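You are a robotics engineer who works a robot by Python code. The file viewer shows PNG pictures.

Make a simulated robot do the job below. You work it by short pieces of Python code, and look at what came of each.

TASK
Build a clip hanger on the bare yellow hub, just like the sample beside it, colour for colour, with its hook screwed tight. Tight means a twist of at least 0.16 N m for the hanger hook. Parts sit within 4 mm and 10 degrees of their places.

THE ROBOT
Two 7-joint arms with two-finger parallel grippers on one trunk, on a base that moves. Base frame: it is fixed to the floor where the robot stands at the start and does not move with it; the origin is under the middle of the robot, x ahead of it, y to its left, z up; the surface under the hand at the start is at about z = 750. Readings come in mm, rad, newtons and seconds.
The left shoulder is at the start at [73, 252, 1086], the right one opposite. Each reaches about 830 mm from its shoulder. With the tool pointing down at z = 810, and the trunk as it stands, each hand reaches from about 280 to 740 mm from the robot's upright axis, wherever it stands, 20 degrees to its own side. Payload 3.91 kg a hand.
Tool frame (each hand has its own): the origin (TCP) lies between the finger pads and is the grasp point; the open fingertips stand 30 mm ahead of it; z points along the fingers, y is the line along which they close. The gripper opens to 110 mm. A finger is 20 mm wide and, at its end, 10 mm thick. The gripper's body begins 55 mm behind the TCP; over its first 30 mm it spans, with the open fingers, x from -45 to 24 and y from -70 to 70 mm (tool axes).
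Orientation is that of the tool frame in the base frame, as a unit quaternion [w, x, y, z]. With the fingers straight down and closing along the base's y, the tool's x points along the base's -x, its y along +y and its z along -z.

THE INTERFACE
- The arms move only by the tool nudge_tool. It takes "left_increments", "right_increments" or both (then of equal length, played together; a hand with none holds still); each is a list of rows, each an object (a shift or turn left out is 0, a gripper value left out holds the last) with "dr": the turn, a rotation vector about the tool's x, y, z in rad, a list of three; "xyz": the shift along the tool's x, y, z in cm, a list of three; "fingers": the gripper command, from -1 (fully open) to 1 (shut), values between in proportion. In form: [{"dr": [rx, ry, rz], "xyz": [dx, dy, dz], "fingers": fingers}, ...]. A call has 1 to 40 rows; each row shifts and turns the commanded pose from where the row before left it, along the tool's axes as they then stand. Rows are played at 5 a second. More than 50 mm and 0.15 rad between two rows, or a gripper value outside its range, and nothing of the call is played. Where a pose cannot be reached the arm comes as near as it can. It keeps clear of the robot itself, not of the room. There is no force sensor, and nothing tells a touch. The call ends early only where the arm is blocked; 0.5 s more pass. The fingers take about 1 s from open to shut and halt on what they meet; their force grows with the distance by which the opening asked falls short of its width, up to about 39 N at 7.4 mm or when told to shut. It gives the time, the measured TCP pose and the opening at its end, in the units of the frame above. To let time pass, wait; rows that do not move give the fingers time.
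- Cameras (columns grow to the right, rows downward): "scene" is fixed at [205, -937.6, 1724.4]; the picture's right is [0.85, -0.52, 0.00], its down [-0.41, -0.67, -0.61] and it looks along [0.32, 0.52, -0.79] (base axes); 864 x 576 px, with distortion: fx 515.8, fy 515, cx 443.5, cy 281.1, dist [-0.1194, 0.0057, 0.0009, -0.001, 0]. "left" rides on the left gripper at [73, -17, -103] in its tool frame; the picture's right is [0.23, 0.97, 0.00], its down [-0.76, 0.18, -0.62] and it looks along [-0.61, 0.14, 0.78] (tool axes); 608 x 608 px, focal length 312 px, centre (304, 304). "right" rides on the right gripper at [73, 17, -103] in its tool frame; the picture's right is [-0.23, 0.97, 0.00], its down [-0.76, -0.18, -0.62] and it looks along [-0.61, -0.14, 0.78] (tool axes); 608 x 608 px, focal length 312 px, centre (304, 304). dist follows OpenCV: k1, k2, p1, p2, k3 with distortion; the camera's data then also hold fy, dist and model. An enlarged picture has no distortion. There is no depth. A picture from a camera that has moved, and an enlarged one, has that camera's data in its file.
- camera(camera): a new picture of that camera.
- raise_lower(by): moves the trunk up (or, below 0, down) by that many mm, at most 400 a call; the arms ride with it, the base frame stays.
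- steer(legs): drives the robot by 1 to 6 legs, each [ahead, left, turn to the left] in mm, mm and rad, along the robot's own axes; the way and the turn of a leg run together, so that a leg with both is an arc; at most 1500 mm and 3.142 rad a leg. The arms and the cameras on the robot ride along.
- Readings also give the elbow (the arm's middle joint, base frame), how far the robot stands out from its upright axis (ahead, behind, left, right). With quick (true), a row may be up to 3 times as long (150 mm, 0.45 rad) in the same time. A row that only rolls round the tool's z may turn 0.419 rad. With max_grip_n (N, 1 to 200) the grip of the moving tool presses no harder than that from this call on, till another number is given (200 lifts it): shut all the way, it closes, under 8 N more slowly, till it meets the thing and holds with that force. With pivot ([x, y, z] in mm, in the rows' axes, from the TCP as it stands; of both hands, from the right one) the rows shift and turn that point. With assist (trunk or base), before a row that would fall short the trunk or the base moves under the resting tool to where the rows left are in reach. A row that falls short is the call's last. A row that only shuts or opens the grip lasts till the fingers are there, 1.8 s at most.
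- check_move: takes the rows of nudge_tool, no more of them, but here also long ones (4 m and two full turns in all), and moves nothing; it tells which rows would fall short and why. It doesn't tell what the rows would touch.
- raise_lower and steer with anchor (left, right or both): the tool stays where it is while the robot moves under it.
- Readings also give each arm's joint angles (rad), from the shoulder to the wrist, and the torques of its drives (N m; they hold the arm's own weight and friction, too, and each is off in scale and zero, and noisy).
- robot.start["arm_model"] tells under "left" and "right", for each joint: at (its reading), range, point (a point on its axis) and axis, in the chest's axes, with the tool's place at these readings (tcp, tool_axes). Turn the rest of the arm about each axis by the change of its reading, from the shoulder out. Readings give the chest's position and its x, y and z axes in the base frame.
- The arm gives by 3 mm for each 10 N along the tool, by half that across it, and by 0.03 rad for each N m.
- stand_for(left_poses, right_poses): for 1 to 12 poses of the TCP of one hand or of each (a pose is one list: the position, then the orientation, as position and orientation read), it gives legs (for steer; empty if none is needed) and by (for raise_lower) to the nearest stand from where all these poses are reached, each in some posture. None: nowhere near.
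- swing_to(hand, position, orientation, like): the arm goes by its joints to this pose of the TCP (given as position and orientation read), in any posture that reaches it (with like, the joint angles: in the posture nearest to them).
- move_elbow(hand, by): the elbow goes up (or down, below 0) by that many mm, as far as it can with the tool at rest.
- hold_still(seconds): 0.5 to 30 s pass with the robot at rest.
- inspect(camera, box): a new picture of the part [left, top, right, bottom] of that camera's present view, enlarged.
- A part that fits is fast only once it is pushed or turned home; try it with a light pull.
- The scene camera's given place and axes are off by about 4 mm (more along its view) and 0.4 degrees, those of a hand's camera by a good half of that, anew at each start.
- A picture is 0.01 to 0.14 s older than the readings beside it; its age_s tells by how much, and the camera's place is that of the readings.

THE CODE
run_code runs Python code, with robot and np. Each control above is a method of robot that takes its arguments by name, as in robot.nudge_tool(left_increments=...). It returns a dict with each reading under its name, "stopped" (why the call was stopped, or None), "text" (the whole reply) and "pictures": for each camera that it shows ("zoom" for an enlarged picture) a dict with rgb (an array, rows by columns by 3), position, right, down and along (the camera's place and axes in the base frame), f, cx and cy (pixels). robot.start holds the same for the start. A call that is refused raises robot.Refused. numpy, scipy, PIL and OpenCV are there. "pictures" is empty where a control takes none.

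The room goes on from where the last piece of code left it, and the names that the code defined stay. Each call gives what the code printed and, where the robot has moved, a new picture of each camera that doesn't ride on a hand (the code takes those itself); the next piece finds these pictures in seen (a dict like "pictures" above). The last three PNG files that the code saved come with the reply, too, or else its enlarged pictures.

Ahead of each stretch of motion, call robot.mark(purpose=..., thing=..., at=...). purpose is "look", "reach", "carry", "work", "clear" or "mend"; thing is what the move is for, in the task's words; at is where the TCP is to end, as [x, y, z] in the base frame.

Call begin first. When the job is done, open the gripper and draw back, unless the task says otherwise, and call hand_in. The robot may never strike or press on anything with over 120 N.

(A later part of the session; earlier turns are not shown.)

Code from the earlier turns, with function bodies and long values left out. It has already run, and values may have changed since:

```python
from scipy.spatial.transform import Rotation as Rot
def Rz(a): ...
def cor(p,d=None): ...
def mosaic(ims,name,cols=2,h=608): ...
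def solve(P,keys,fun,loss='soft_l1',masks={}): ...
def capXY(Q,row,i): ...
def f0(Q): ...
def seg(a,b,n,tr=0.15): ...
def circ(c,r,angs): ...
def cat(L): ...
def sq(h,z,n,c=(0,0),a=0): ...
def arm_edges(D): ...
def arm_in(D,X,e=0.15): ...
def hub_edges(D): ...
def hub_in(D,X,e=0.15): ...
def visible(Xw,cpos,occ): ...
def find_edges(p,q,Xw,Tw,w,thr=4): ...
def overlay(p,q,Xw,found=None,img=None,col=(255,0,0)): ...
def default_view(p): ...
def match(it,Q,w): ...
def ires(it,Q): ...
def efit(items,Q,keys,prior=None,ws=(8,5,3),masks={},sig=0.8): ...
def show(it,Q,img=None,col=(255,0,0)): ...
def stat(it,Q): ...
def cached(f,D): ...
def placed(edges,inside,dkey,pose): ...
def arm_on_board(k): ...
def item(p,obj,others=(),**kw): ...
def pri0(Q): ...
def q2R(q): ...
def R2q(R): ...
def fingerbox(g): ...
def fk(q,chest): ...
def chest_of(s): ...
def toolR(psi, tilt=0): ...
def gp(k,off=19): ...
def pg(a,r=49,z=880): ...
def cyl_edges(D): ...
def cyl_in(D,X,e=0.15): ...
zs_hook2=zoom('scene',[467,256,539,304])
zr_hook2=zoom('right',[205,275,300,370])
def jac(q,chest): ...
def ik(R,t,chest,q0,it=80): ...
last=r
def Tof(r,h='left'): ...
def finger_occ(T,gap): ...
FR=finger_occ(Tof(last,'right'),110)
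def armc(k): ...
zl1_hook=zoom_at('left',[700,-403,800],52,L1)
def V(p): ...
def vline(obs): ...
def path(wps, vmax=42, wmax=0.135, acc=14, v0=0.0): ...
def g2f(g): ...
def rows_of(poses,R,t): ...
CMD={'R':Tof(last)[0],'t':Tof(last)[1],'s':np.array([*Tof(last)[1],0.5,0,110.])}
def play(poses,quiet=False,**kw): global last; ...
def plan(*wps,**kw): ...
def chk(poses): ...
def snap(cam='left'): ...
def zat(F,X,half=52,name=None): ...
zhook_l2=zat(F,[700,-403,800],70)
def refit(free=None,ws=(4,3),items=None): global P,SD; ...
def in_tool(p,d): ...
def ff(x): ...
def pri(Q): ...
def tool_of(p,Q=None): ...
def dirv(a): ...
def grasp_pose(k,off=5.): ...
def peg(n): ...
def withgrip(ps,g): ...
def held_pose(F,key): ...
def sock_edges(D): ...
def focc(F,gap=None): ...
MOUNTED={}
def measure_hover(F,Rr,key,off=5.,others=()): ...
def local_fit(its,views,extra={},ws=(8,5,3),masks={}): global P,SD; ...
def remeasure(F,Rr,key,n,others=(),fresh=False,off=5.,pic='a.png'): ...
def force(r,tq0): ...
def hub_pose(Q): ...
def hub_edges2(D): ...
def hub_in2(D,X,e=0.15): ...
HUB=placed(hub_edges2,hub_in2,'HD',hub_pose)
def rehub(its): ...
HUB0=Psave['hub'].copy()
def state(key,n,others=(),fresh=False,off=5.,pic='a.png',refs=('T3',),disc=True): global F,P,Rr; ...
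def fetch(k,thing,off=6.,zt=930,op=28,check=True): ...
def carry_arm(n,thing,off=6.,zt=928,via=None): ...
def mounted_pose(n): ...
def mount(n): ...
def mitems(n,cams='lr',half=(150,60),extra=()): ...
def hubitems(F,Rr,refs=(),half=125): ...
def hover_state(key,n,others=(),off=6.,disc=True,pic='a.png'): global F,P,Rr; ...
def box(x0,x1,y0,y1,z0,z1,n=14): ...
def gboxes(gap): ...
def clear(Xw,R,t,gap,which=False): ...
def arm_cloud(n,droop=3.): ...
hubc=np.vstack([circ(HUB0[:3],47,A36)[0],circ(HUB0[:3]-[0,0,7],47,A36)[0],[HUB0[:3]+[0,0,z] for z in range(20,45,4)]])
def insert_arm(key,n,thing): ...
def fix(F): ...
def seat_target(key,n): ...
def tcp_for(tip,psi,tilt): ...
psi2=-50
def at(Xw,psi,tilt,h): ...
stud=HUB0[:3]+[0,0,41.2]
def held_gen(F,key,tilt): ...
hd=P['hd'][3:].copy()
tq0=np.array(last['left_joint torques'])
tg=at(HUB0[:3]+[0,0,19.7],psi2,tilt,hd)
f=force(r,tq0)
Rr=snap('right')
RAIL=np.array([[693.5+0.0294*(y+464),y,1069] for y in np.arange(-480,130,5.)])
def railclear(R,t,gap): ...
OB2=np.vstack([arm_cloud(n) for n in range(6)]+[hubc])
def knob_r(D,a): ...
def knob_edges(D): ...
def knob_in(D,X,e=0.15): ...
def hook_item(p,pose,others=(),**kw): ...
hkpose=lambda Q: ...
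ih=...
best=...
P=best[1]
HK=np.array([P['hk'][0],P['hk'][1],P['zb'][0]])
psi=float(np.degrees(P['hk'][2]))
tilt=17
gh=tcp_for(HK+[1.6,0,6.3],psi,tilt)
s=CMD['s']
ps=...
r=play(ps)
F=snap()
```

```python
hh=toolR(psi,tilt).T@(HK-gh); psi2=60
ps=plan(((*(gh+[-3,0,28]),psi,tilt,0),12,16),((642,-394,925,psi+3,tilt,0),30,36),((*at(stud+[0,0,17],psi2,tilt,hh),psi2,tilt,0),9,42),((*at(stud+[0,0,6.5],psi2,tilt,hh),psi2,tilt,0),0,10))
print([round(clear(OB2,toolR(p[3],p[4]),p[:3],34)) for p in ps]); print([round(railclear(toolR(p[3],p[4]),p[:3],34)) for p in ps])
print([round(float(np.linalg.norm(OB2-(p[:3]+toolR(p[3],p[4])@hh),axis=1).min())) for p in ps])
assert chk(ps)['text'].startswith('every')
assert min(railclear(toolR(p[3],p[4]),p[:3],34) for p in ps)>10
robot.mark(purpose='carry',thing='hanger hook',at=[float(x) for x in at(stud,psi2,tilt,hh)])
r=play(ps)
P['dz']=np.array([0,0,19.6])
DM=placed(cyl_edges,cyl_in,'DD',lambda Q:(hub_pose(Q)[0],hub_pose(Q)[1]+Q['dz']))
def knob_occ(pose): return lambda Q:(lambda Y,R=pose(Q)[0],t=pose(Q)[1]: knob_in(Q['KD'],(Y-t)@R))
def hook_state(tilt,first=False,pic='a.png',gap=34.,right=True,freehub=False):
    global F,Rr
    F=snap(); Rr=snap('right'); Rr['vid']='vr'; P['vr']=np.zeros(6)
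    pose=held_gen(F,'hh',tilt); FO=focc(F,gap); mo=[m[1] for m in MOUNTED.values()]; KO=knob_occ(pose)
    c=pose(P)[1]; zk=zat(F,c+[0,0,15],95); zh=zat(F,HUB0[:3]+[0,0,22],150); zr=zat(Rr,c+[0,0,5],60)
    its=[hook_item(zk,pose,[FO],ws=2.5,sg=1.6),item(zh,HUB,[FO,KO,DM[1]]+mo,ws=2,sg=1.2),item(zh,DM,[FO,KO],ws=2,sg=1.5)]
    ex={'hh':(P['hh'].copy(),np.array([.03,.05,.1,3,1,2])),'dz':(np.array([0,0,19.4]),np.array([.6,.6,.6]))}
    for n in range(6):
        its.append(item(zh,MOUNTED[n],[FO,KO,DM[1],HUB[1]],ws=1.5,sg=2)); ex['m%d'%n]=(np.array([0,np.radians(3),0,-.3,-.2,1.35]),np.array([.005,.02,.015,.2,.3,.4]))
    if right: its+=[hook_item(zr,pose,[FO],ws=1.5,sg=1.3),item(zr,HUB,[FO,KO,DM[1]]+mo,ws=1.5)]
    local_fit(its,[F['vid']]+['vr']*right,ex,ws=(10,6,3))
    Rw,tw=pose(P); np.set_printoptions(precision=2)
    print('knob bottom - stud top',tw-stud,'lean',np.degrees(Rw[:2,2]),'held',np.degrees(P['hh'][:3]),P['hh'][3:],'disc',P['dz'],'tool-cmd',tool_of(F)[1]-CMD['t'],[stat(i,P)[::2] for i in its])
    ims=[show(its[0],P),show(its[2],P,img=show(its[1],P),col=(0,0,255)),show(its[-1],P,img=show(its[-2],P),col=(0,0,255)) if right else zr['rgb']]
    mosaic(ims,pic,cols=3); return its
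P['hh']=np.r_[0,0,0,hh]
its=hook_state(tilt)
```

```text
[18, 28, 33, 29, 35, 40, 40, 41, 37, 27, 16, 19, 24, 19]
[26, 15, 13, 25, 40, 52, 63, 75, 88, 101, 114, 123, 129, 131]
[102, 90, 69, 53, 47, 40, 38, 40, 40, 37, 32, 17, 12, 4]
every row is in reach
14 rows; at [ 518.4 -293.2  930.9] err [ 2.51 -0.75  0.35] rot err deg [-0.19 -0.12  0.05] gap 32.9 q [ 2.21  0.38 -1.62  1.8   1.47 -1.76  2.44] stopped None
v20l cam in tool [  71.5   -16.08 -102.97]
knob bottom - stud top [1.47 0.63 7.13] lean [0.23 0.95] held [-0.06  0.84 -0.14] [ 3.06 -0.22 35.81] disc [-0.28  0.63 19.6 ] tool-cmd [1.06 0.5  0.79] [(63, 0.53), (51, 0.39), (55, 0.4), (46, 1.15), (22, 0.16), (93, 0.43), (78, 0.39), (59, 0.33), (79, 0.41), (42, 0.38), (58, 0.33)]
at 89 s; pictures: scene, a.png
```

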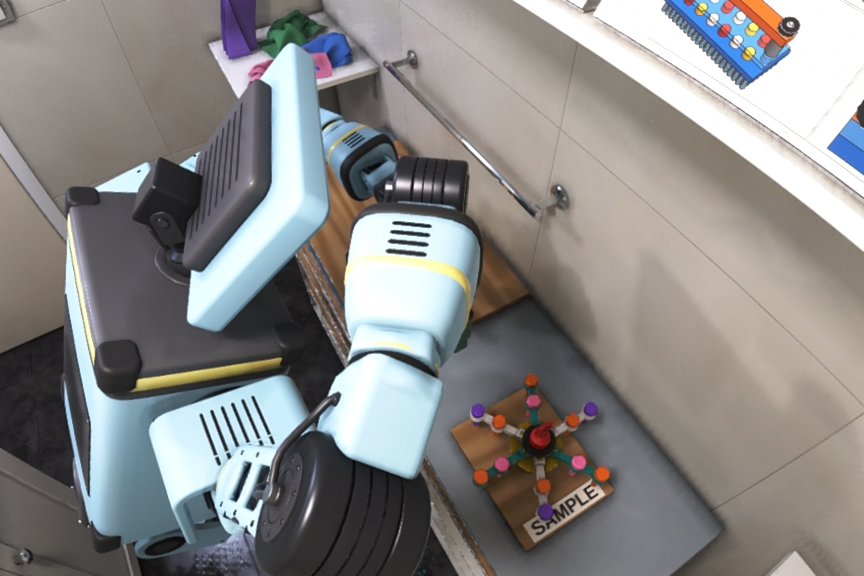

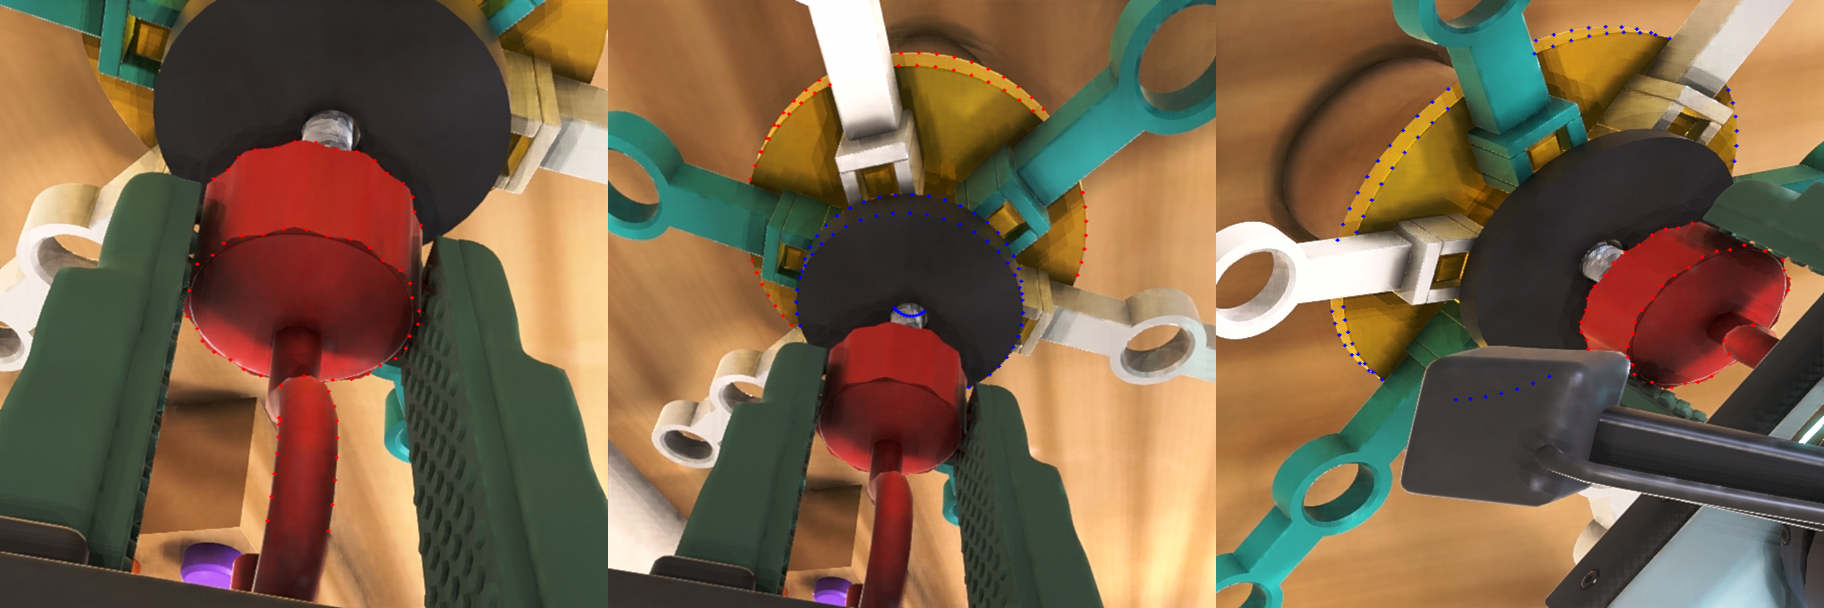

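```python
fix(F); hh=P['hh'][3:].copy(); tq0=np.array(last['left_joint torques']); tl=17.9
r=play(plan(((*at(stud+[0,0,3],psi2,tl,hh),psi2,tl,0),0.5,2.5),((*at(stud+[0,0,-5],psi2,tl,hh),psi2,tl,0),0,3)))
print(force(r,tq0),np.array(r['left_joint torques'])-tq0)
its=hook_state(tilt)
```

```text
5 rows; at [ 514.4 -293.9  918.8] err [-0.81 -0.77 -0.28] rot err deg [-0.39  0.01  0.05] gap 32.9 q [ 2.19  0.38 -1.64  1.81  1.44 -1.76  2.46] stopped None
[ 0.8  -1.29  0.15] [ 0.41 -0.82 -0.02 -0.42  0.02 -0.17  0.06]
v21l cam in tool [  71.97  -16.28 -101.17]
knob bottom - stud top [-0.29  0.23 -5.79] lean [-0.18  0.34] held [-0.04  0.81 -0.28] [ 3.03 -0.23 35.79] disc [-0.31  0.61 19.58] tool-cmd [-0.32  0.43 -0.78] [(64, 0.46), (49, 0.42), (35, 0.33), (37, 1.57), (36, 0.29), (78, 0.52), (75, 0.39), (59, 0.37), (75, 0.46), (35, 0.3), (56, 0.29)]
at 90 s; pictures: scene, a.png
```

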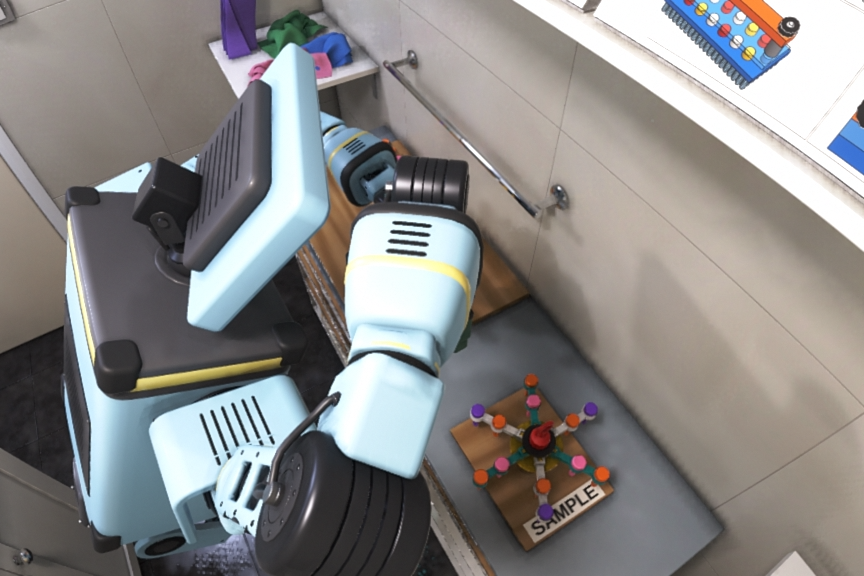

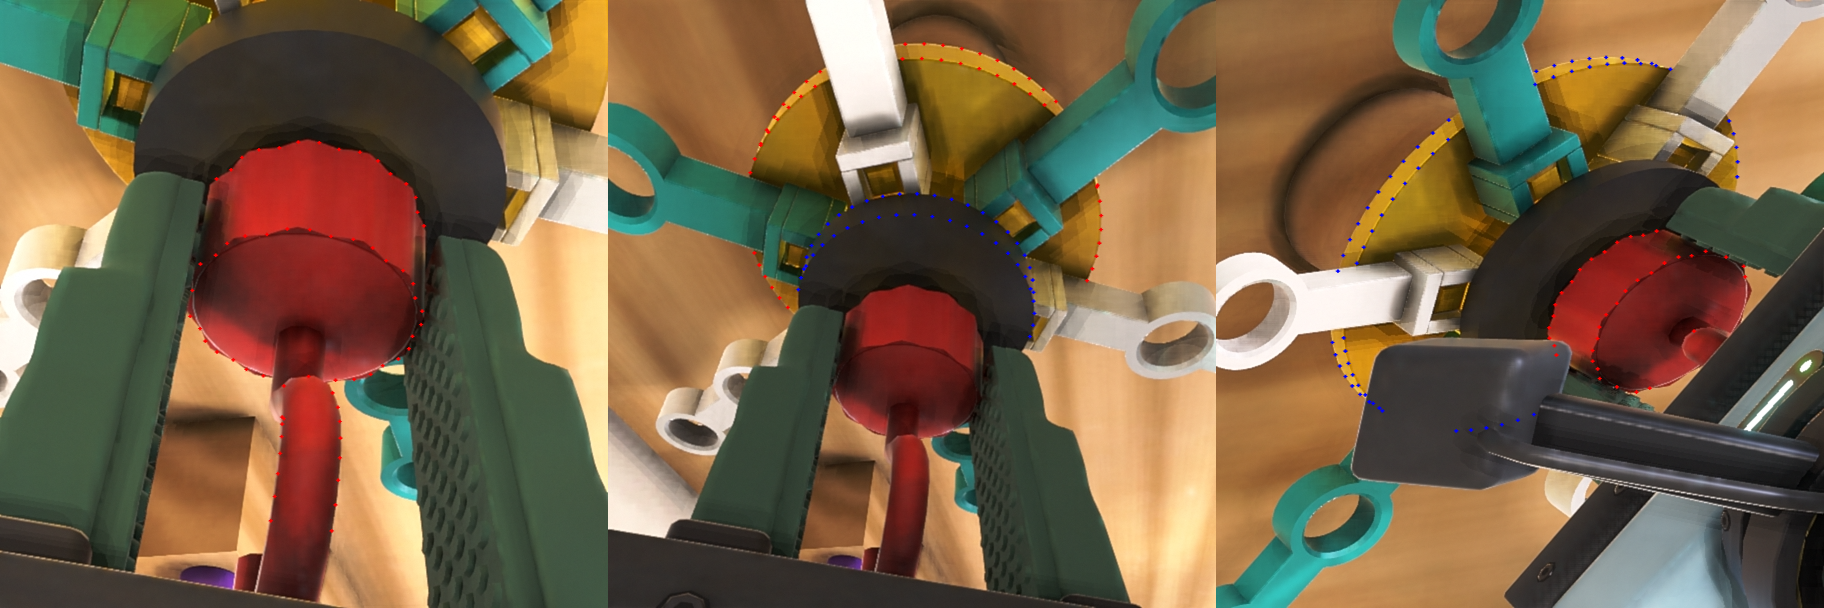

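```python
fix(F); tq0=np.array(last['left_joint torques'])
r=play(plan(((*at(stud+[0,0,-11.5],psi2,tl,hh),psi2,tl,0),0,3)))
print(force(r,tq0),np.array(r['left_joint torques'])-tq0)
its=hook_state(tilt)
```

```text
2 rows; at [ 514.6 -294.3  915.2] err [-0.61 -1.17  2.62] rot err deg [-0.53 -0.2   0.01] gap 32.9 q [ 2.18  0.38 -1.64  1.81  1.44 -1.75  2.46] stopped None
[-2.94  1.69 -5.09] [-2.92  0.38 -1.64  0.73  0.69 -0.14 -0.01]
v22l cam in tool [  70.93  -16.4  -101.57]
knob bottom - stud top [-0.41 -0.36 -9.18] lean [-0.37  0.75] held [-0.3  1.   0. ] [ 3.03 -0.29 35.93] disc [-0.55  0.75 19.7 ] tool-cmd [-0.55 -0.09  2.48] [(63, 0.43), (47, 0.49), (35, 0.52), (31, 1.12), (38, 0.3), (78, 0.53), (76, 0.3), (59, 0.34), (72, 0.54), (35, 0.33), (51, 0.34)]
at 91 s; pictures: scene, a.png
```

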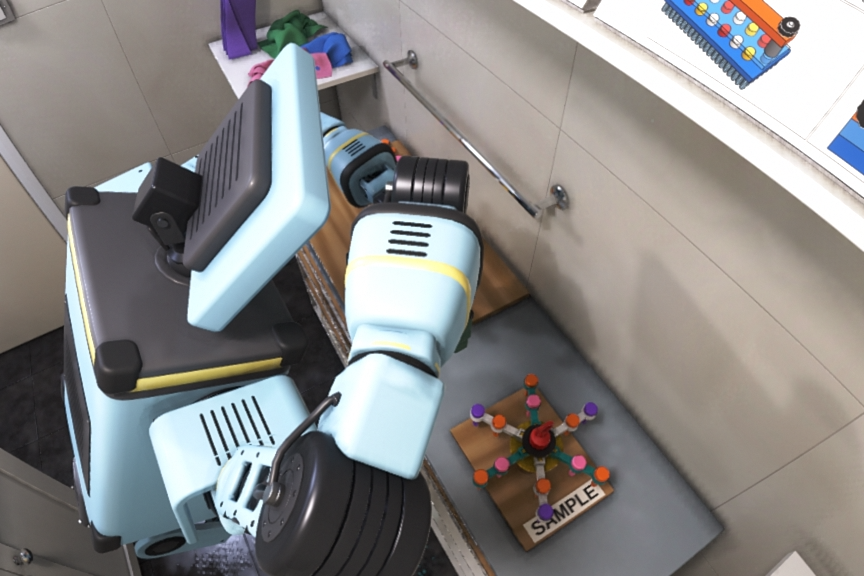

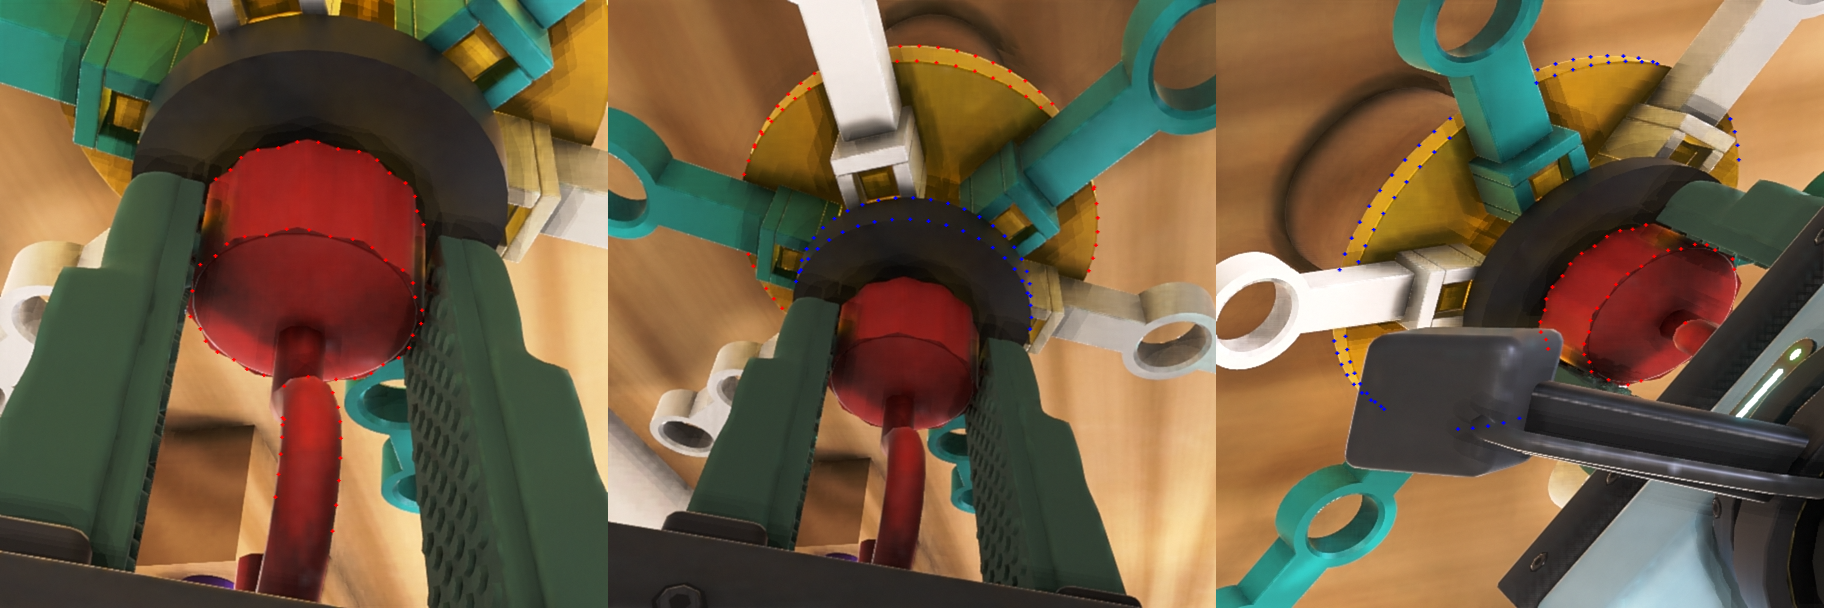

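```python
robot.mark(purpose='work',thing='hanger hook',at=[float(x) for x in at(stud+[0,0,-12.5],-90,tl,hh)])
def arc(p0,p1,z0,z1,tl,h,gap=0,step=7.5,ctr=None):
    ctr=stud if ctr is None else ctr
    n=int(np.ceil(abs(p1-p0)/step))+2; w=np.ones(n); w[0]=w[-1]=.35; w[1]=w[-2]=.75
    if n<5: w=np.ones(n)
    u=np.cumsum(w)/w.sum()
    return np.array([[*at(ctr+[0,0,z0+(z1-z0)*s],p0+(p1-p0)*s,tl,h),p0+(p1-p0)*s,tl,gap] for s in u])
ps=arc(60,-90,-11.5,-12.5,tl,hh)
assert chk(ps)['text'].startswith('every')
r=play(ps); print(np.array(r['left_joint torques']))
its=hook_state(tilt)
```

```text
every row is in reach
22 rows; at [ 519.3 -279.6  914.8] err [-0.36 -1.47  3.22] rot err deg [-0.08 -0.12 -0.23] gap 32.9 q [ 2.12  0.68 -1.57  1.84  1.71 -1.29 -0.44] stopped None
[15.08 -2.09  7.55  1.41  0.43  0.11 -0.07]
v23l cam in tool [  75.03  -17.06 -102.92]
knob bottom - stud top [  0.1    0.19 -10.39] lean [0.17 0.04] held [ 0.    1.25 -0.46] [ 3.16 -0.27 35.9 ] disc [-0.09  0.36 19.02] tool-cmd [0.14 0.37 2.17] [(62, 0.56), (53, 0.42), (45, 0.44), (60, 0.44), (58, 0.3), (44, 0.92), (77, 0.66), (51, 0.59), (37, 1.79), (65, 0.57), (60, 0.3)]
at 96 s; pictures: scene, a.png
```

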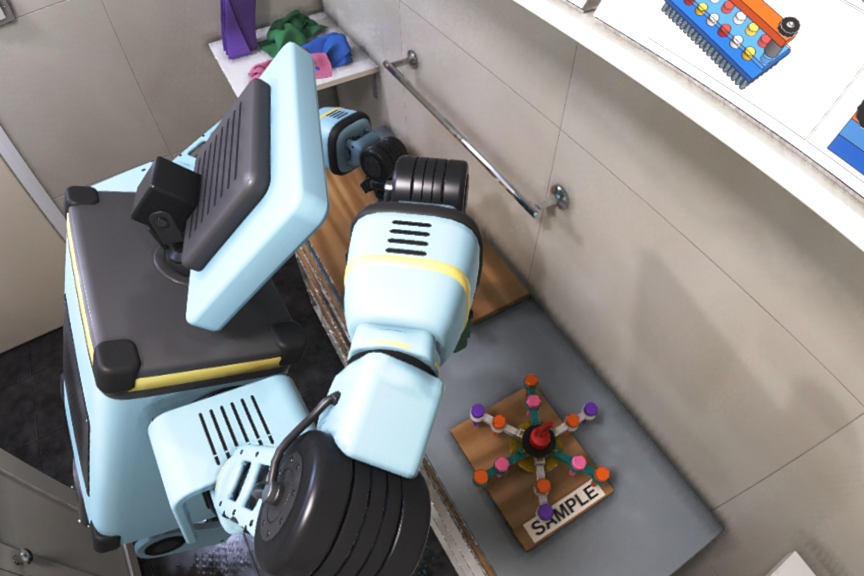

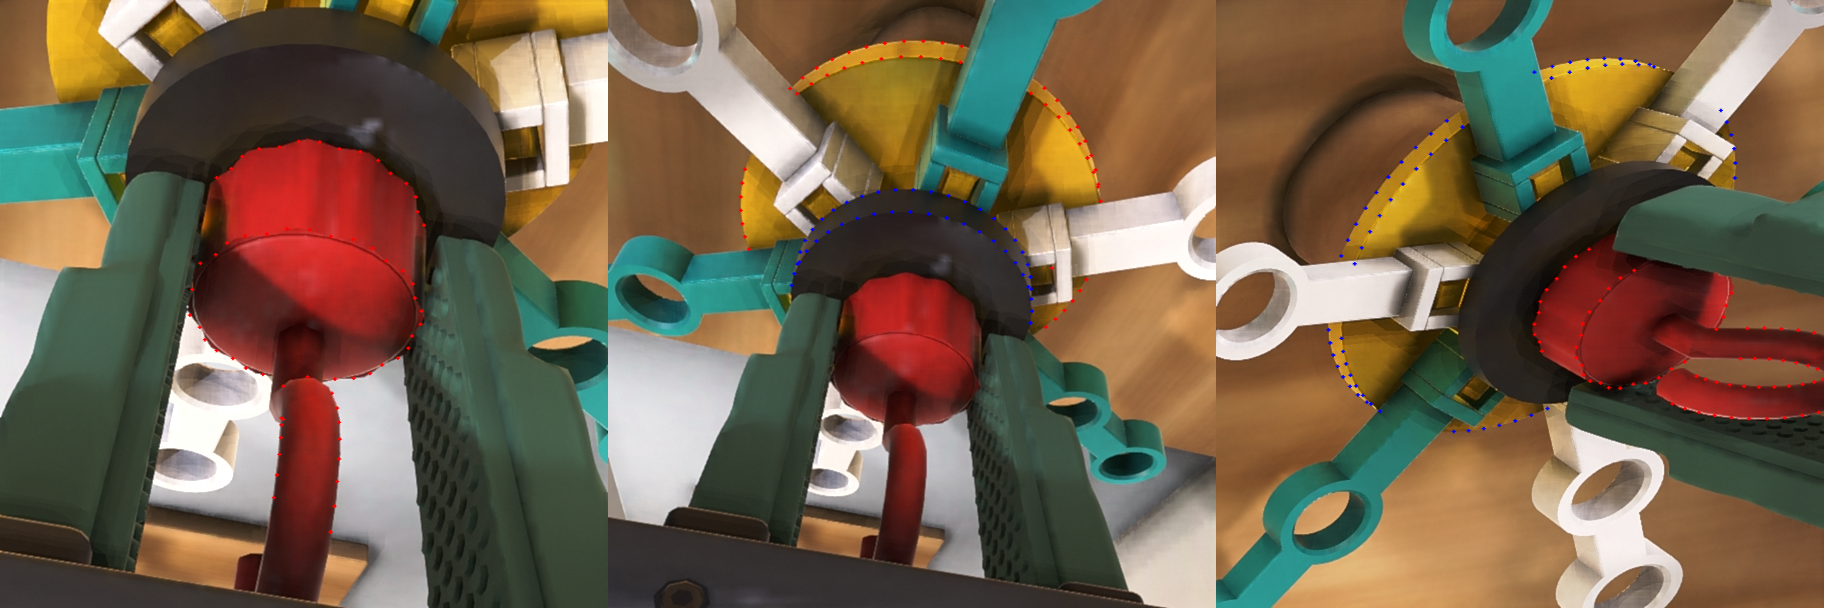

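```python
ZK=-10.4
def roll(p0,p1,pos,gap,dz=0,step=20.):
    n=int(np.ceil(abs(p1-p0)/step))+2; w=np.ones(n); w[0]=w[-1]=.4; w[1]=w[-2]=.8
    if n<5: w=np.ones(n)
    u=np.cumsum(w)/w.sum()
    return np.array([[pos[0],pos[1],pos[2]+dz*s,p0+(p1-p0)*s,0,gap] for s in u])
hv=np.array([0,0,34.5])
s0=CMD['s'].copy(); s1=s0.copy(); s1[2]+=1.5; s1[5]=50; s2=s1.copy(); s2[2]+=0.3
gv=stud+[0,0,ZK+34.5]
mid=[]
for u in (.12,.3,.5,.7,.88,1.):
    p_=-90+36*u**1.4; t_=tl*(1-u); h_=hh+(hv-hh)*u
    mid.append([*at(stud+[0,0,ZK],p_,t_,h_),p_,t_,50])
ps=np.vstack([s1,s2,mid,roll(-54,90,gv,50)])
rows=rows_of(ps,CMD['R'],CMD['t'])[0]; print(np.round([np.linalg.norm(x['dr']) for x in rows],3), rows[-3])
assert chk(ps)['text'].startswith('every')
robot.mark(purpose='work',thing='hanger hook',at=[float(x) for x in gv])
r=play(ps); print(np.array(r['left_joint torques']))
P['kw']=np.array([0,0,np.radians(-90.5),0,0,ZK])
kwpose=lambda Q:(Rot.from_rotvec([*Q['kw'][:2],0]).as_matrix()@Rz(Q['kw'][2]),stud+Q['kw'][3:])
def knob_state(gap=None,pic='a.png',right=True,dro=3.,half=170):
    global F,Rr
    F=snap(); Rr=snap('right'); Rr['vid']='vr'; P['vr']=np.zeros(6)
    FO=focc(F,gap or F['gap']+1); mo=[m[1] for m in MOUNTED.values()]; KO=knob_occ(kwpose)
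    c=kwpose(P)[1]; zk=zat(F,c+[0,0,18],100); zh=zat(F,HUB0[:3]+[0,0,16],half); zr=zat(Rr,c+[0,0,0],70)
    its=[hook_item(zk,kwpose,[FO],ws=2.5,sg=1.6),item(zh,HUB,[FO,KO,DM[1]]+mo,ws=2,sg=1.2),item(zh,DM,[FO,KO],ws=2,sg=1.5)]
    ex={'kw':(P['kw'].copy(),np.array([.02,.02,.3,1,1,3])),'dz':(np.array([0,0,19.]),np.array([.6,.6,1]))}
    for n in range(6):
        its.append(item(zh,MOUNTED[n],[FO,KO,DM[1],HUB[1]],ws=1.5,sg=2)); ex['m%d'%n]=(np.array([0,np.radians(dro),0,-.1*dro,-.2,.5+.28*dro]),np.array([.005,.03,.015,.2,.3,.5]))
    if right: its+=[hook_item(zr,kwpose,[FO],ws=1.5,sg=1.3),item(zr,HUB,[FO,KO,DM[1]]+mo,ws=1.5)]
    local_fit(its,[F['vid']]+['vr']*right,ex,ws=(10,6,3))
    np.set_printoptions(precision=2); Rt,tt=tool_of(F)
    print('knob',np.degrees(P['kw'][:3]),P['kw'][3:],'disc',P['dz'],'droop',np.degrees([P['m%d'%n][1] for n in range(6)]),'yaw',np.degrees([P['m%d'%n][2] for n in range(6)]))
    print('tool-stud',tt-stud,'tool-cmd',tt-CMD['t'],'rot',np.degrees(Rot.from_matrix(Rt@CMD['R'].T).as_rotvec()),'view',P[F['vid']]*[1e3,1e3,1e3,1,1,1],[stat(i,P)[::2] for i in its])
    ims=[show(its[0],P),show(its[2],P,img=show(its[1],P),col=(0,0,255)),show(its[-1],P,img=show(its[-2],P),col=(0,0,255)) if right else zr['rgb']]
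    mosaic(ims,pic,cols=3); return its
its=knob_state()
```

```text
[0.   0.   0.05 0.1  0.14 0.16 0.15 0.11 0.12 0.24 0.3  0.3  0.3  0.3  0.3  0.3  0.24 0.12] {'xyz': [0.0, 0.0, 0.0], 'dr': [0.0, 0.0, -0.29919930034188474], 'fingers': 0.09090909090909094}
every row is in reach
Traceback (most recent call last):
  File "code55", line 19, in <module>
    r=play(ps); print(np.array(r['left_joint torques']))
  File "code21", line 50, in play
    r=robot.nudge_tool(left_increments=rows,**kw); last=r
Refused: row 6 steps farther than a row can; nothing moved
at 96 s; pictures: scene
```

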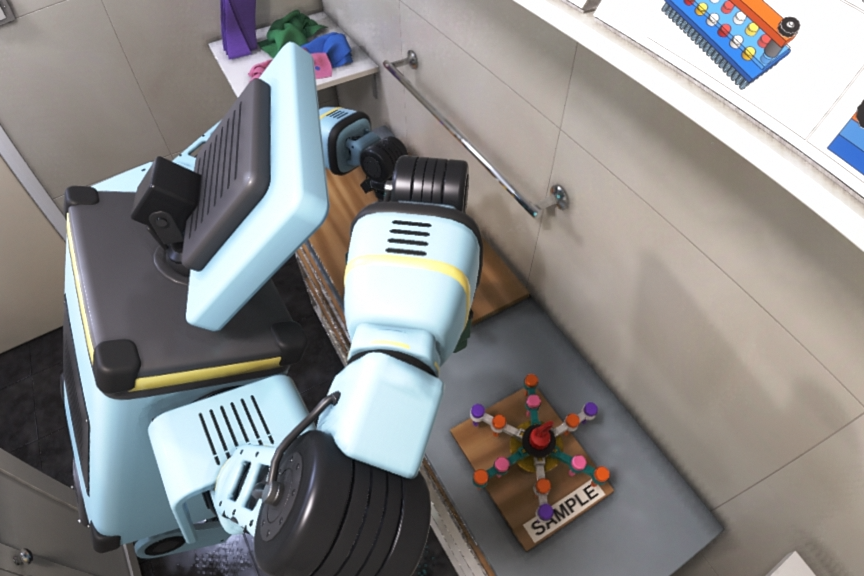

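```python
mid=[]
for u,p_ in ((.1,-89),(.28,-85.5),(.48,-79.5),(.68,-72.5),(.86,-65),(1.,-57.5)):
    t_=tl*(1-u); h_=hh+(hv-hh)*u
    mid.append([*at(stud+[0,0,ZK],p_,t_,h_),p_,t_,50])
ps=np.vstack([s1,s2,mid,roll(-57.5,90,gv,50)])
rows=rows_of(ps,CMD['R'],CMD['t'])[0]; print([round(float(np.linalg.norm(x['dr'])),3) for x in rows])
r=play(ps); print(np.array(r['left_joint torques']))
P['kw']=np.array([0,0,np.radians(-90.5),0,0,ZK])
kwpose=lambda Q:(Rot.from_rotvec([*Q['kw'][:2],0]).as_matrix()@Rz(Q['kw'][2]),stud+Q['kw'][3:])
def knob_state(gap=None,pic='a.png',right=True,dro=3.,half=170):
    global F,Rr
    F=snap(); Rr=snap('right'); Rr['vid']='vr'; P['vr']=np.zeros(6)
    FO=focc(F,gap or F['gap']+1); mo=[m[1] for m in MOUNTED.values()]; KO=knob_occ(kwpose)
    c=kwpose(P)[1]; zk=zat(F,c+[0,0,18],100); zh=zat(F,HUB0[:3]+[0,0,16],half); zr=zat(Rr,c+[0,0,0],70)
    its=[hook_item(zk,kwpose,[FO],ws=2.5,sg=1.6),item(zh,HUB,[FO,KO,DM[1]]+mo,ws=2,sg=1.2),item(zh,DM,[FO,KO],ws=2,sg=1.5)]
    ex={'kw':(P['kw'].copy(),np.array([.02,.02,.3,1,1,3])),'dz':(np.array([0,0,19.]),np.array([.6,.6,1]))}
    for n in range(6):
        its.append(item(zh,MOUNTED[n],[FO,KO,DM[1],HUB[1]],ws=1.5,sg=2)); ex['m%d'%n]=(np.array([0,np.radians(dro),0,-.1*dro,-.2,.5+.28*dro]),np.array([.005,.03,.015,.2,.3,.5]))
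    if right: its+=[hook_item(zr,kwpose,[FO],ws=1.5,sg=1.3),item(zr,HUB,[FO,KO,DM[1]]+mo,ws=1.5)]
    local_fit(its,[F['vid']]+['vr']*right,ex,ws=(10,6,3))
    np.set_printoptions(precision=2); Rt,tt=tool_of(F)
    print('knob',np.degrees(P['kw'][:3]),P['kw'][3:],'disc',P['dz'],'droop',np.degrees([P['m%d'%n][1] for n in range(6)]),'yaw',np.degrees([P['m%d'%n][2] for n in range(6)]))
    print('tool-stud',tt-stud,'tool-cmd',tt-CMD['t'],'rot',np.degrees(Rot.from_matrix(Rt@CMD['R'].T).as_rotvec()),'view',P[F['vid']]*[1e3,1e3,1e3,1,1,1],[stat(i,P)[::2] for i in its])
    ims=[show(its[0],P),show(its[2],P,img=show(its[1],P),col=(0,0,255)),show(its[-1],P,img=show(its[-2],P),col=(0,0,255)) if right else zr['rgb']]
    mosaic(ims,pic,cols=3); return its
its=knob_state()
```

```text
[0.0, 0.0, 0.036, 0.083, 0.122, 0.137, 0.142, 0.138, 0.123, 0.245, 0.306, 0.306, 0.306, 0.306, 0.306, 0.306, 0.245, 0.123]
18 rows; at [ 520.4 -287.   914. ] err [ 0.95 -0.77  0.84] rot err deg [ 0.08 -0.08 -0.16] gap 49.7 q [ 2.29  0.48 -1.78  1.77  1.72 -1.42  2.81] stopped None
[18.31 -0.9   8.54 -0.35 -0.11 -0.02  0.03]
v24l cam in tool [  73.01  -15.55 -102.18]
knob [ -0.48  -0.02 -89.68] [ 0.03 -0.19 -9.99] disc [-0.29  0.76 19.59] droop [5.07 2.37 3.52 3.49 2.69 2.49] yaw [ 0.15 -3.68  3.28 -3.5  -3.2   0.98]
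tool-stud [-0.65 -0.57 24.4 ] tool-cmd [-0.65 -0.57  0.3 ] rot [0.28 0.03 0.21] view [-2.83  5.75 -5.56 -0.6  -0.26  0.19] [(63, 0.5), (52, 0.19), (48, 0.27), (29, 2.28), (86, 0.53), (21, 1.05), (96, 0.42), (79, 0.42), (74, 1.42), (64, 0.36), (60, 0.29)]
at 99 s; pictures: scene, a.png
```

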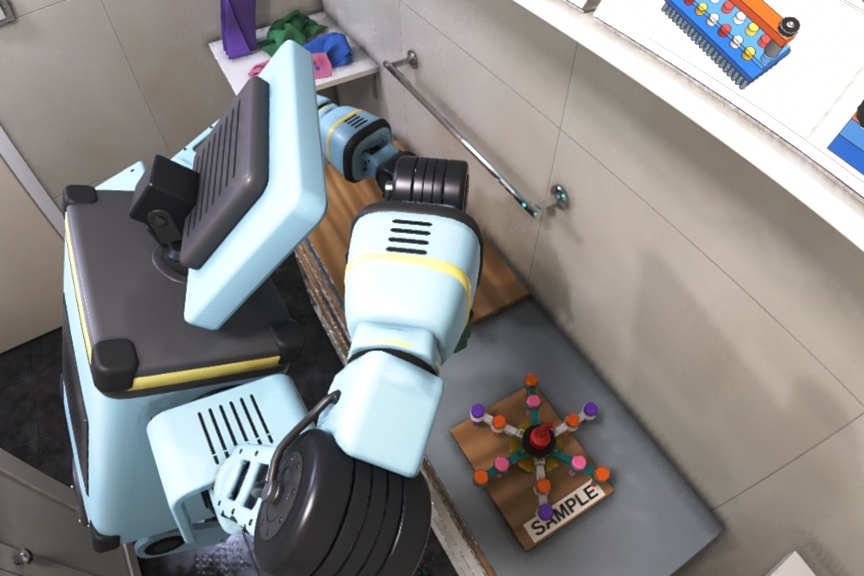

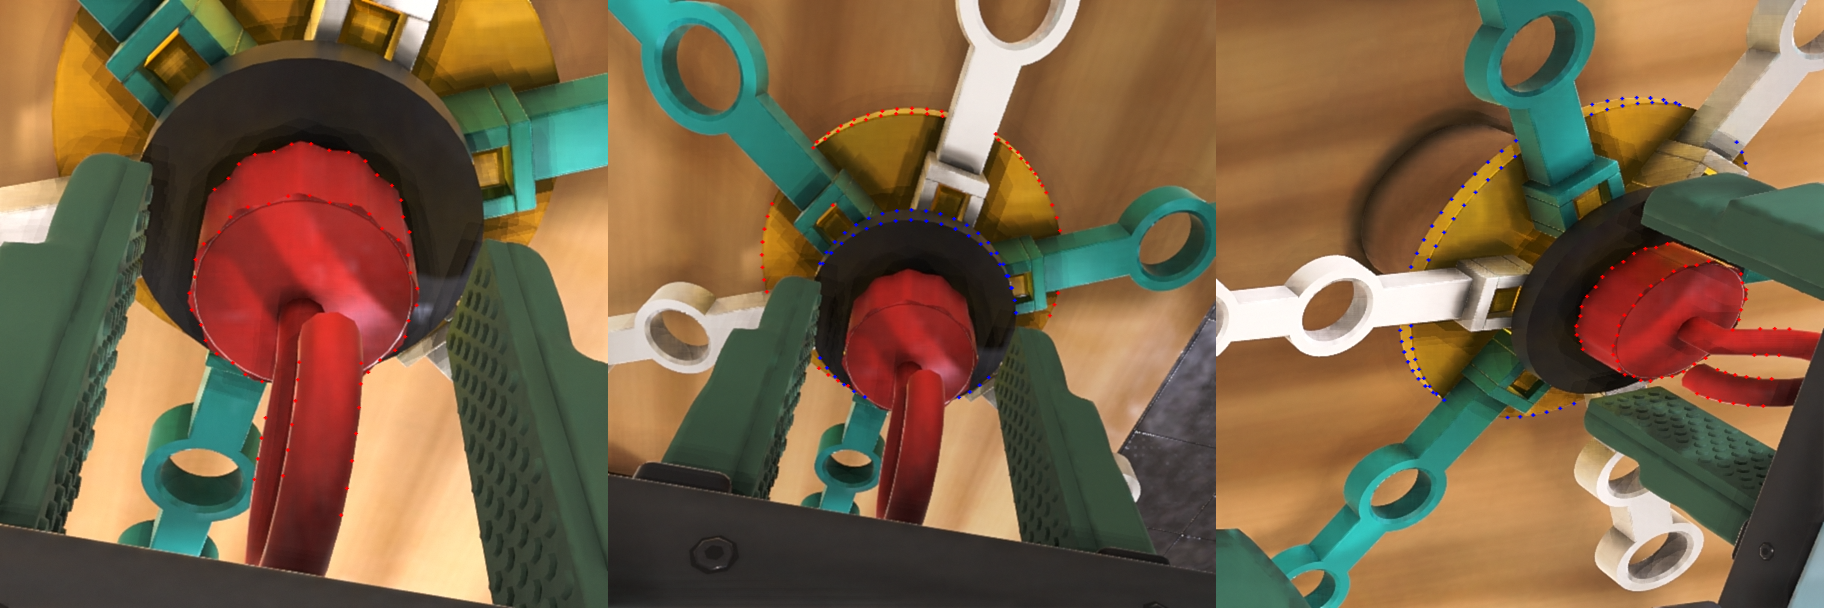

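```python
def reset_m(dro):
    for n in range(6): P['m%d'%n]=np.array([0,np.radians(dro),0,-.1*dro,0,.5+.28*dro])
def hub_fit(its,dro=3.,extra={},views=None):
    global P
    best=None; P0=dict(P)
    for dy in (0,-2,-4,2):
        P=dict(P0); reset_m(dro); P['hub']=P0['hub']+[0,0,0,np.radians(dy)]
        for it in its: match(it,P,5*it.get('ws',1))
        sc=np.mean(np.concatenate([np.log1p((ires(it,P)/2)**2) for it in its]))
        if best is None or sc<best[0]: best=(sc,P)
    P=best[1]
    ex={'hub':(HUB0,np.array([.3,.3,.1,.2])),**extra}
    for n in range(6): ex['m%d'%n]=(P['m%d'%n].copy(),np.array([.005,.03,.03,.2,.25,.5]))
    local_fit(its,views or [F['vid'],'vr'],ex,ws=(10,6,3))
    print('hub',P['hub'][:3]-HUB0[:3],'yaw',np.degrees(P['hub'][3]-HUB0[3]).round(2),'droop',np.degrees([P['m%d'%n][1] for n in range(6)]),'arm yaw',np.degrees([P['m%d'%n][2] for n in range(6)]),'side',np.array([P['m%d'%n][4] for n in range(6)]),[stat(i,P)[::2] for i in its])
FO=focc(F,F['gap']+1); KO=knob_occ(kwpose); zr2=zat(Rr,HUB0[:3]+[-25,-25,10],95)
its2=its+[item(zr2,MOUNTED[n],[FO,KO,DM[1],HUB[1],FR],ws=1.2,sg=1.3) for n in (3,4,5)]
hub_fit(its2,extra={'kw':(P['kw'].copy(),np.array([.02,.02,.3,1,1,3])),'dz':(np.array([0,0,19.]),np.array([.6,.6,1]))})
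print(P['kw'][3:],tool_of(F)[1]-stud)
def showall(its):
    im=None
    for i in its: im=show(i,P,img=im)
    return im
mosaic([showall(its2[3:9]),showall(its2[-3:])],'a.png')
```

```text
hub [0.02 0.03 0.  ] yaw -4.16 droop [2.61 2.5  3.06 3.18 3.26 3.22] arm yaw [0.09 0.22 0.29 0.31 0.3  0.37] side [ 0.04 -0.01 -0.03  0.01 -0.   -0.06] [(63, 0.58), (50, 0.26), (50, 0.27), (49, 0.24), (86, 0.58), (11, 0.75), (95, 0.44), (79, 0.37), (104, 0.32), (64, 0.31), (60, 0.29), (180, 0.25), (180, 0.32), (140, 0.26)]
[ 0.04 -0.15 -9.94] [-0.64 -0.48 24.43]
at 99 s; pictures: a.png
```

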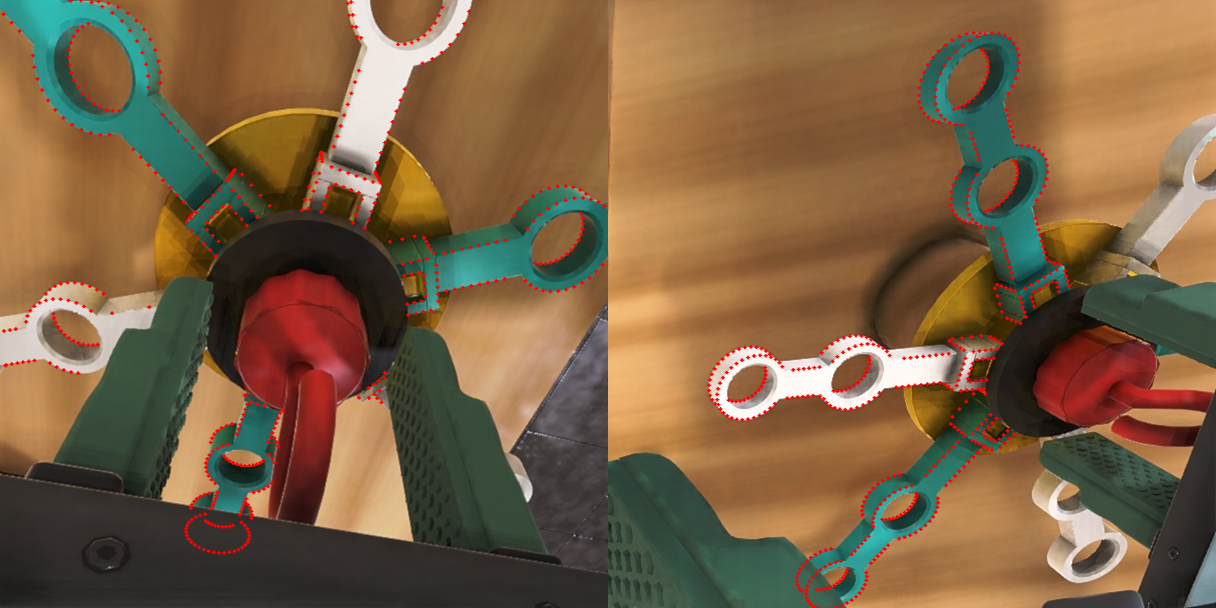

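```python
fix(F); ZK=-10.1; PITCH=3.0
gv=stud+[0,0,ZK+34.5]
r=play(np.array([[*gv,90,0,38],[*gv,90,0,0]]),max_grip_n=12); print(np.array(r['left_joint torques']))
gv=gv-[0,0,.6]
r=play(roll(90,30,gv,0,dz=-PITCH/6,step=18)); print(np.array(r['left_joint torques']))
def knob_state2(dpsi,dro=3.,gap=34.5,pic='a.png'):
    global F,Rr
    P['kw']=P['kw']+[0,0,np.radians(dpsi),0,0,PITCH*dpsi/360]
    F=snap(); Rr=snap('right'); Rr['vid']='vr'; P['vr']=np.zeros(6)
    FO=focc(F,gap); mo=[m[1] for m in MOUNTED.values()]; KO=knob_occ(kwpose)
    c=kwpose(P)[1]; zk=zat(F,c+[0,0,18],100); zh=zat(F,HUB0[:3]+[0,0,16],190); zr=zat(Rr,HUB0[:3]+[-15,-15,20],90)
    its=[hook_item(zk,kwpose,[FO],ws=2.5,sg=1.6),item(zh,HUB,[FO,KO,DM[1]]+mo,ws=2,sg=1.2),item(zh,DM,[FO,KO],ws=2,sg=1.5),hook_item(zr,kwpose,[FO],ws=1.2,sg=1.3),item(zr,HUB,[FO,KO,DM[1]]+mo)]
    its+=[item(zh,MOUNTED[n],[FO,KO,DM[1],HUB[1]],ws=1.5,sg=2) for n in range(6)]+[item(zr,MOUNTED[n],[FO,KO,DM[1],HUB[1],FR],ws=1.2,sg=1.3) for n in (3,4)]
    hub_fit(its,dro,extra={'kw':(P['kw'].copy(),np.array([.02,.02,.3,1,1,3])),'dz':(np.array([0,0,19.]),np.array([.6,.6,1]))})
    Rt,tt=tool_of(F); print('knob',np.degrees(P['kw'][:3]),P['kw'][3:],'disc',P['dz'],'tool-stud',tt-stud,'tool-cmd',tt-CMD['t'],'view',P[F['vid']]*[1e3,1e3,1e3,1,1,1])
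    mosaic([show(its[0],P),showall(its[5:11]),showall(its[3:5]+its[-2:])],pic,cols=3,h=560); return its
its=knob_state2(-60)
```

```text
2 rows; at [ 520.8 -287.   914. ] err [ 1.35 -0.77  0.54] rot err deg [ 0.08 -0.08  0.  ] gap 33.5 q [ 2.29  0.48 -1.78  1.76  1.72 -1.42  2.81] stopped None
[18.01 -0.81  8.64 -0.41  0.07 -0.13 -0.04]
6 rows; at [ 520.8 -286.8  913.8] err [ 1.35 -0.57  1.44] rot err deg [ 0.08  0.14 -0.45] gap 33.2 q [ 2.26  0.49 -1.74  1.76  1.69 -1.45  1.76] stopped None
[17.21 -0.36  7.92 -1.08 -0.57 -0.14 -0.02]
v25l cam in tool [  74.1   -16.46 -101.64]
hub [ 0.05 -0.02 -0.  ] yaw -4.8 droop [2.73 3.05 3.04 2.98 3.21 2.96] arm yaw [0.45 0.44 0.56 0.56 0.48 0.44] side [-0.13  0.01 -0.15  0.12  0.06 -0.01] [(63, 0.61), (49, 0.23), (40, 0.34), (52, 0.41), (60, 0.25), (76, 0.63), (29, 0.44), (101, 0.31), (88, 0.32), (113, 0.39), (91, 0.39), (164, 0.25), (179, 0.28)]
knob [  -0.4     0.63 -149.75] [  0.04  -0.1  -10.28] disc [-0.2   0.79 19.45] tool-stud [-0.21 -0.07 24.13] tool-cmd [-0.21 -0.07  0.83] view [-0.87 -0.76 -0.59  0.53  0.27 -0.22]
at 103 s; pictures: scene, a.png
```

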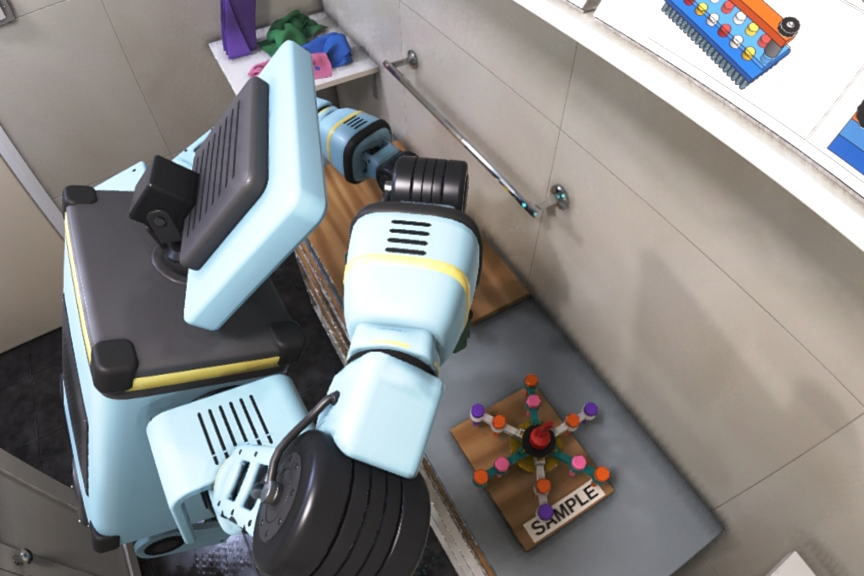

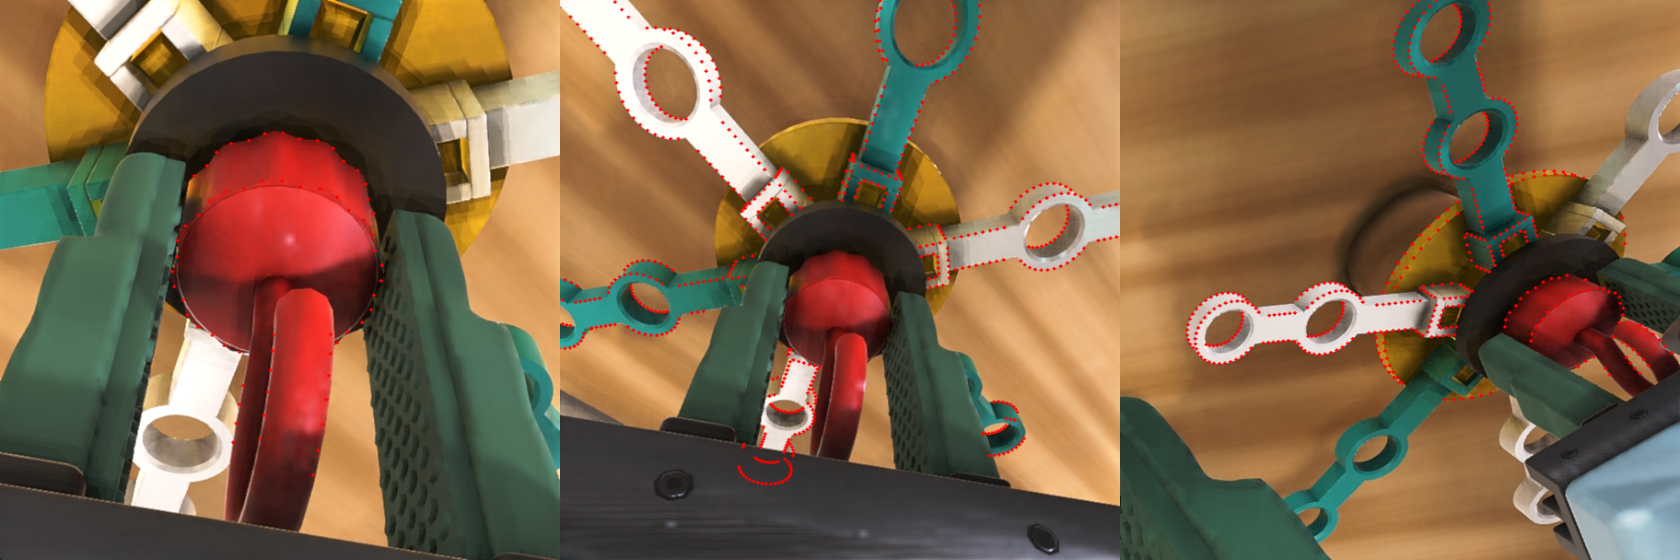

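```python
ps=roll(30,-240,CMD['s'][:3],0,dz=-PITCH*.75,step=20)
assert chk(ps)['text'].startswith('every')
r=play(ps); print(np.array(r['left_joint torques']))
its=knob_state2(-270)
```

```text
every row is in reach
16 rows; at [ 520.6 -286.7  911.1] err [ 1.15 -0.47  0.99] rot err deg [-0.16 -0.04 -0.26] gap 33.2 q [ 2.17  0.5  -1.63  1.76  1.63 -1.54 -2.94] stopped None
[15.92 -0.09  7.45  0.88  0.01  0.02 -0.02]
v26l cam in tool [  72.23  -15.59 -101.91]
hub [-0.03  0.02 -0.01] yaw -4.72 droop [3.4  2.84 3.97 3.01 3.33 3.04] arm yaw [0.36 0.43 0.22 0.31 0.33 0.23] side [ 0.01  0.02  0.06  0.09 -0.01 -0.17] [(64, 0.42), (50, 0.25), (42, 0.32), (26, 0.42), (64, 0.2), (100, 0.26), (22, 0.42), (53, 1.18), (112, 0.35), (118, 0.3), (87, 0.39), (163, 0.27), (179, 0.3)]
knob [  -0.29   -0.04 -419.78] [  0.1   -0.12 -11.19] disc [-0.39  0.78 19.39] tool-stud [ 0.1  -0.35 22.85] tool-cmd [ 0.1  -0.35  1.8 ] view [-0.87  2.19  0.16 -0.58  0.24 -1.39]
at 106 s; pictures: scene, a.png
```

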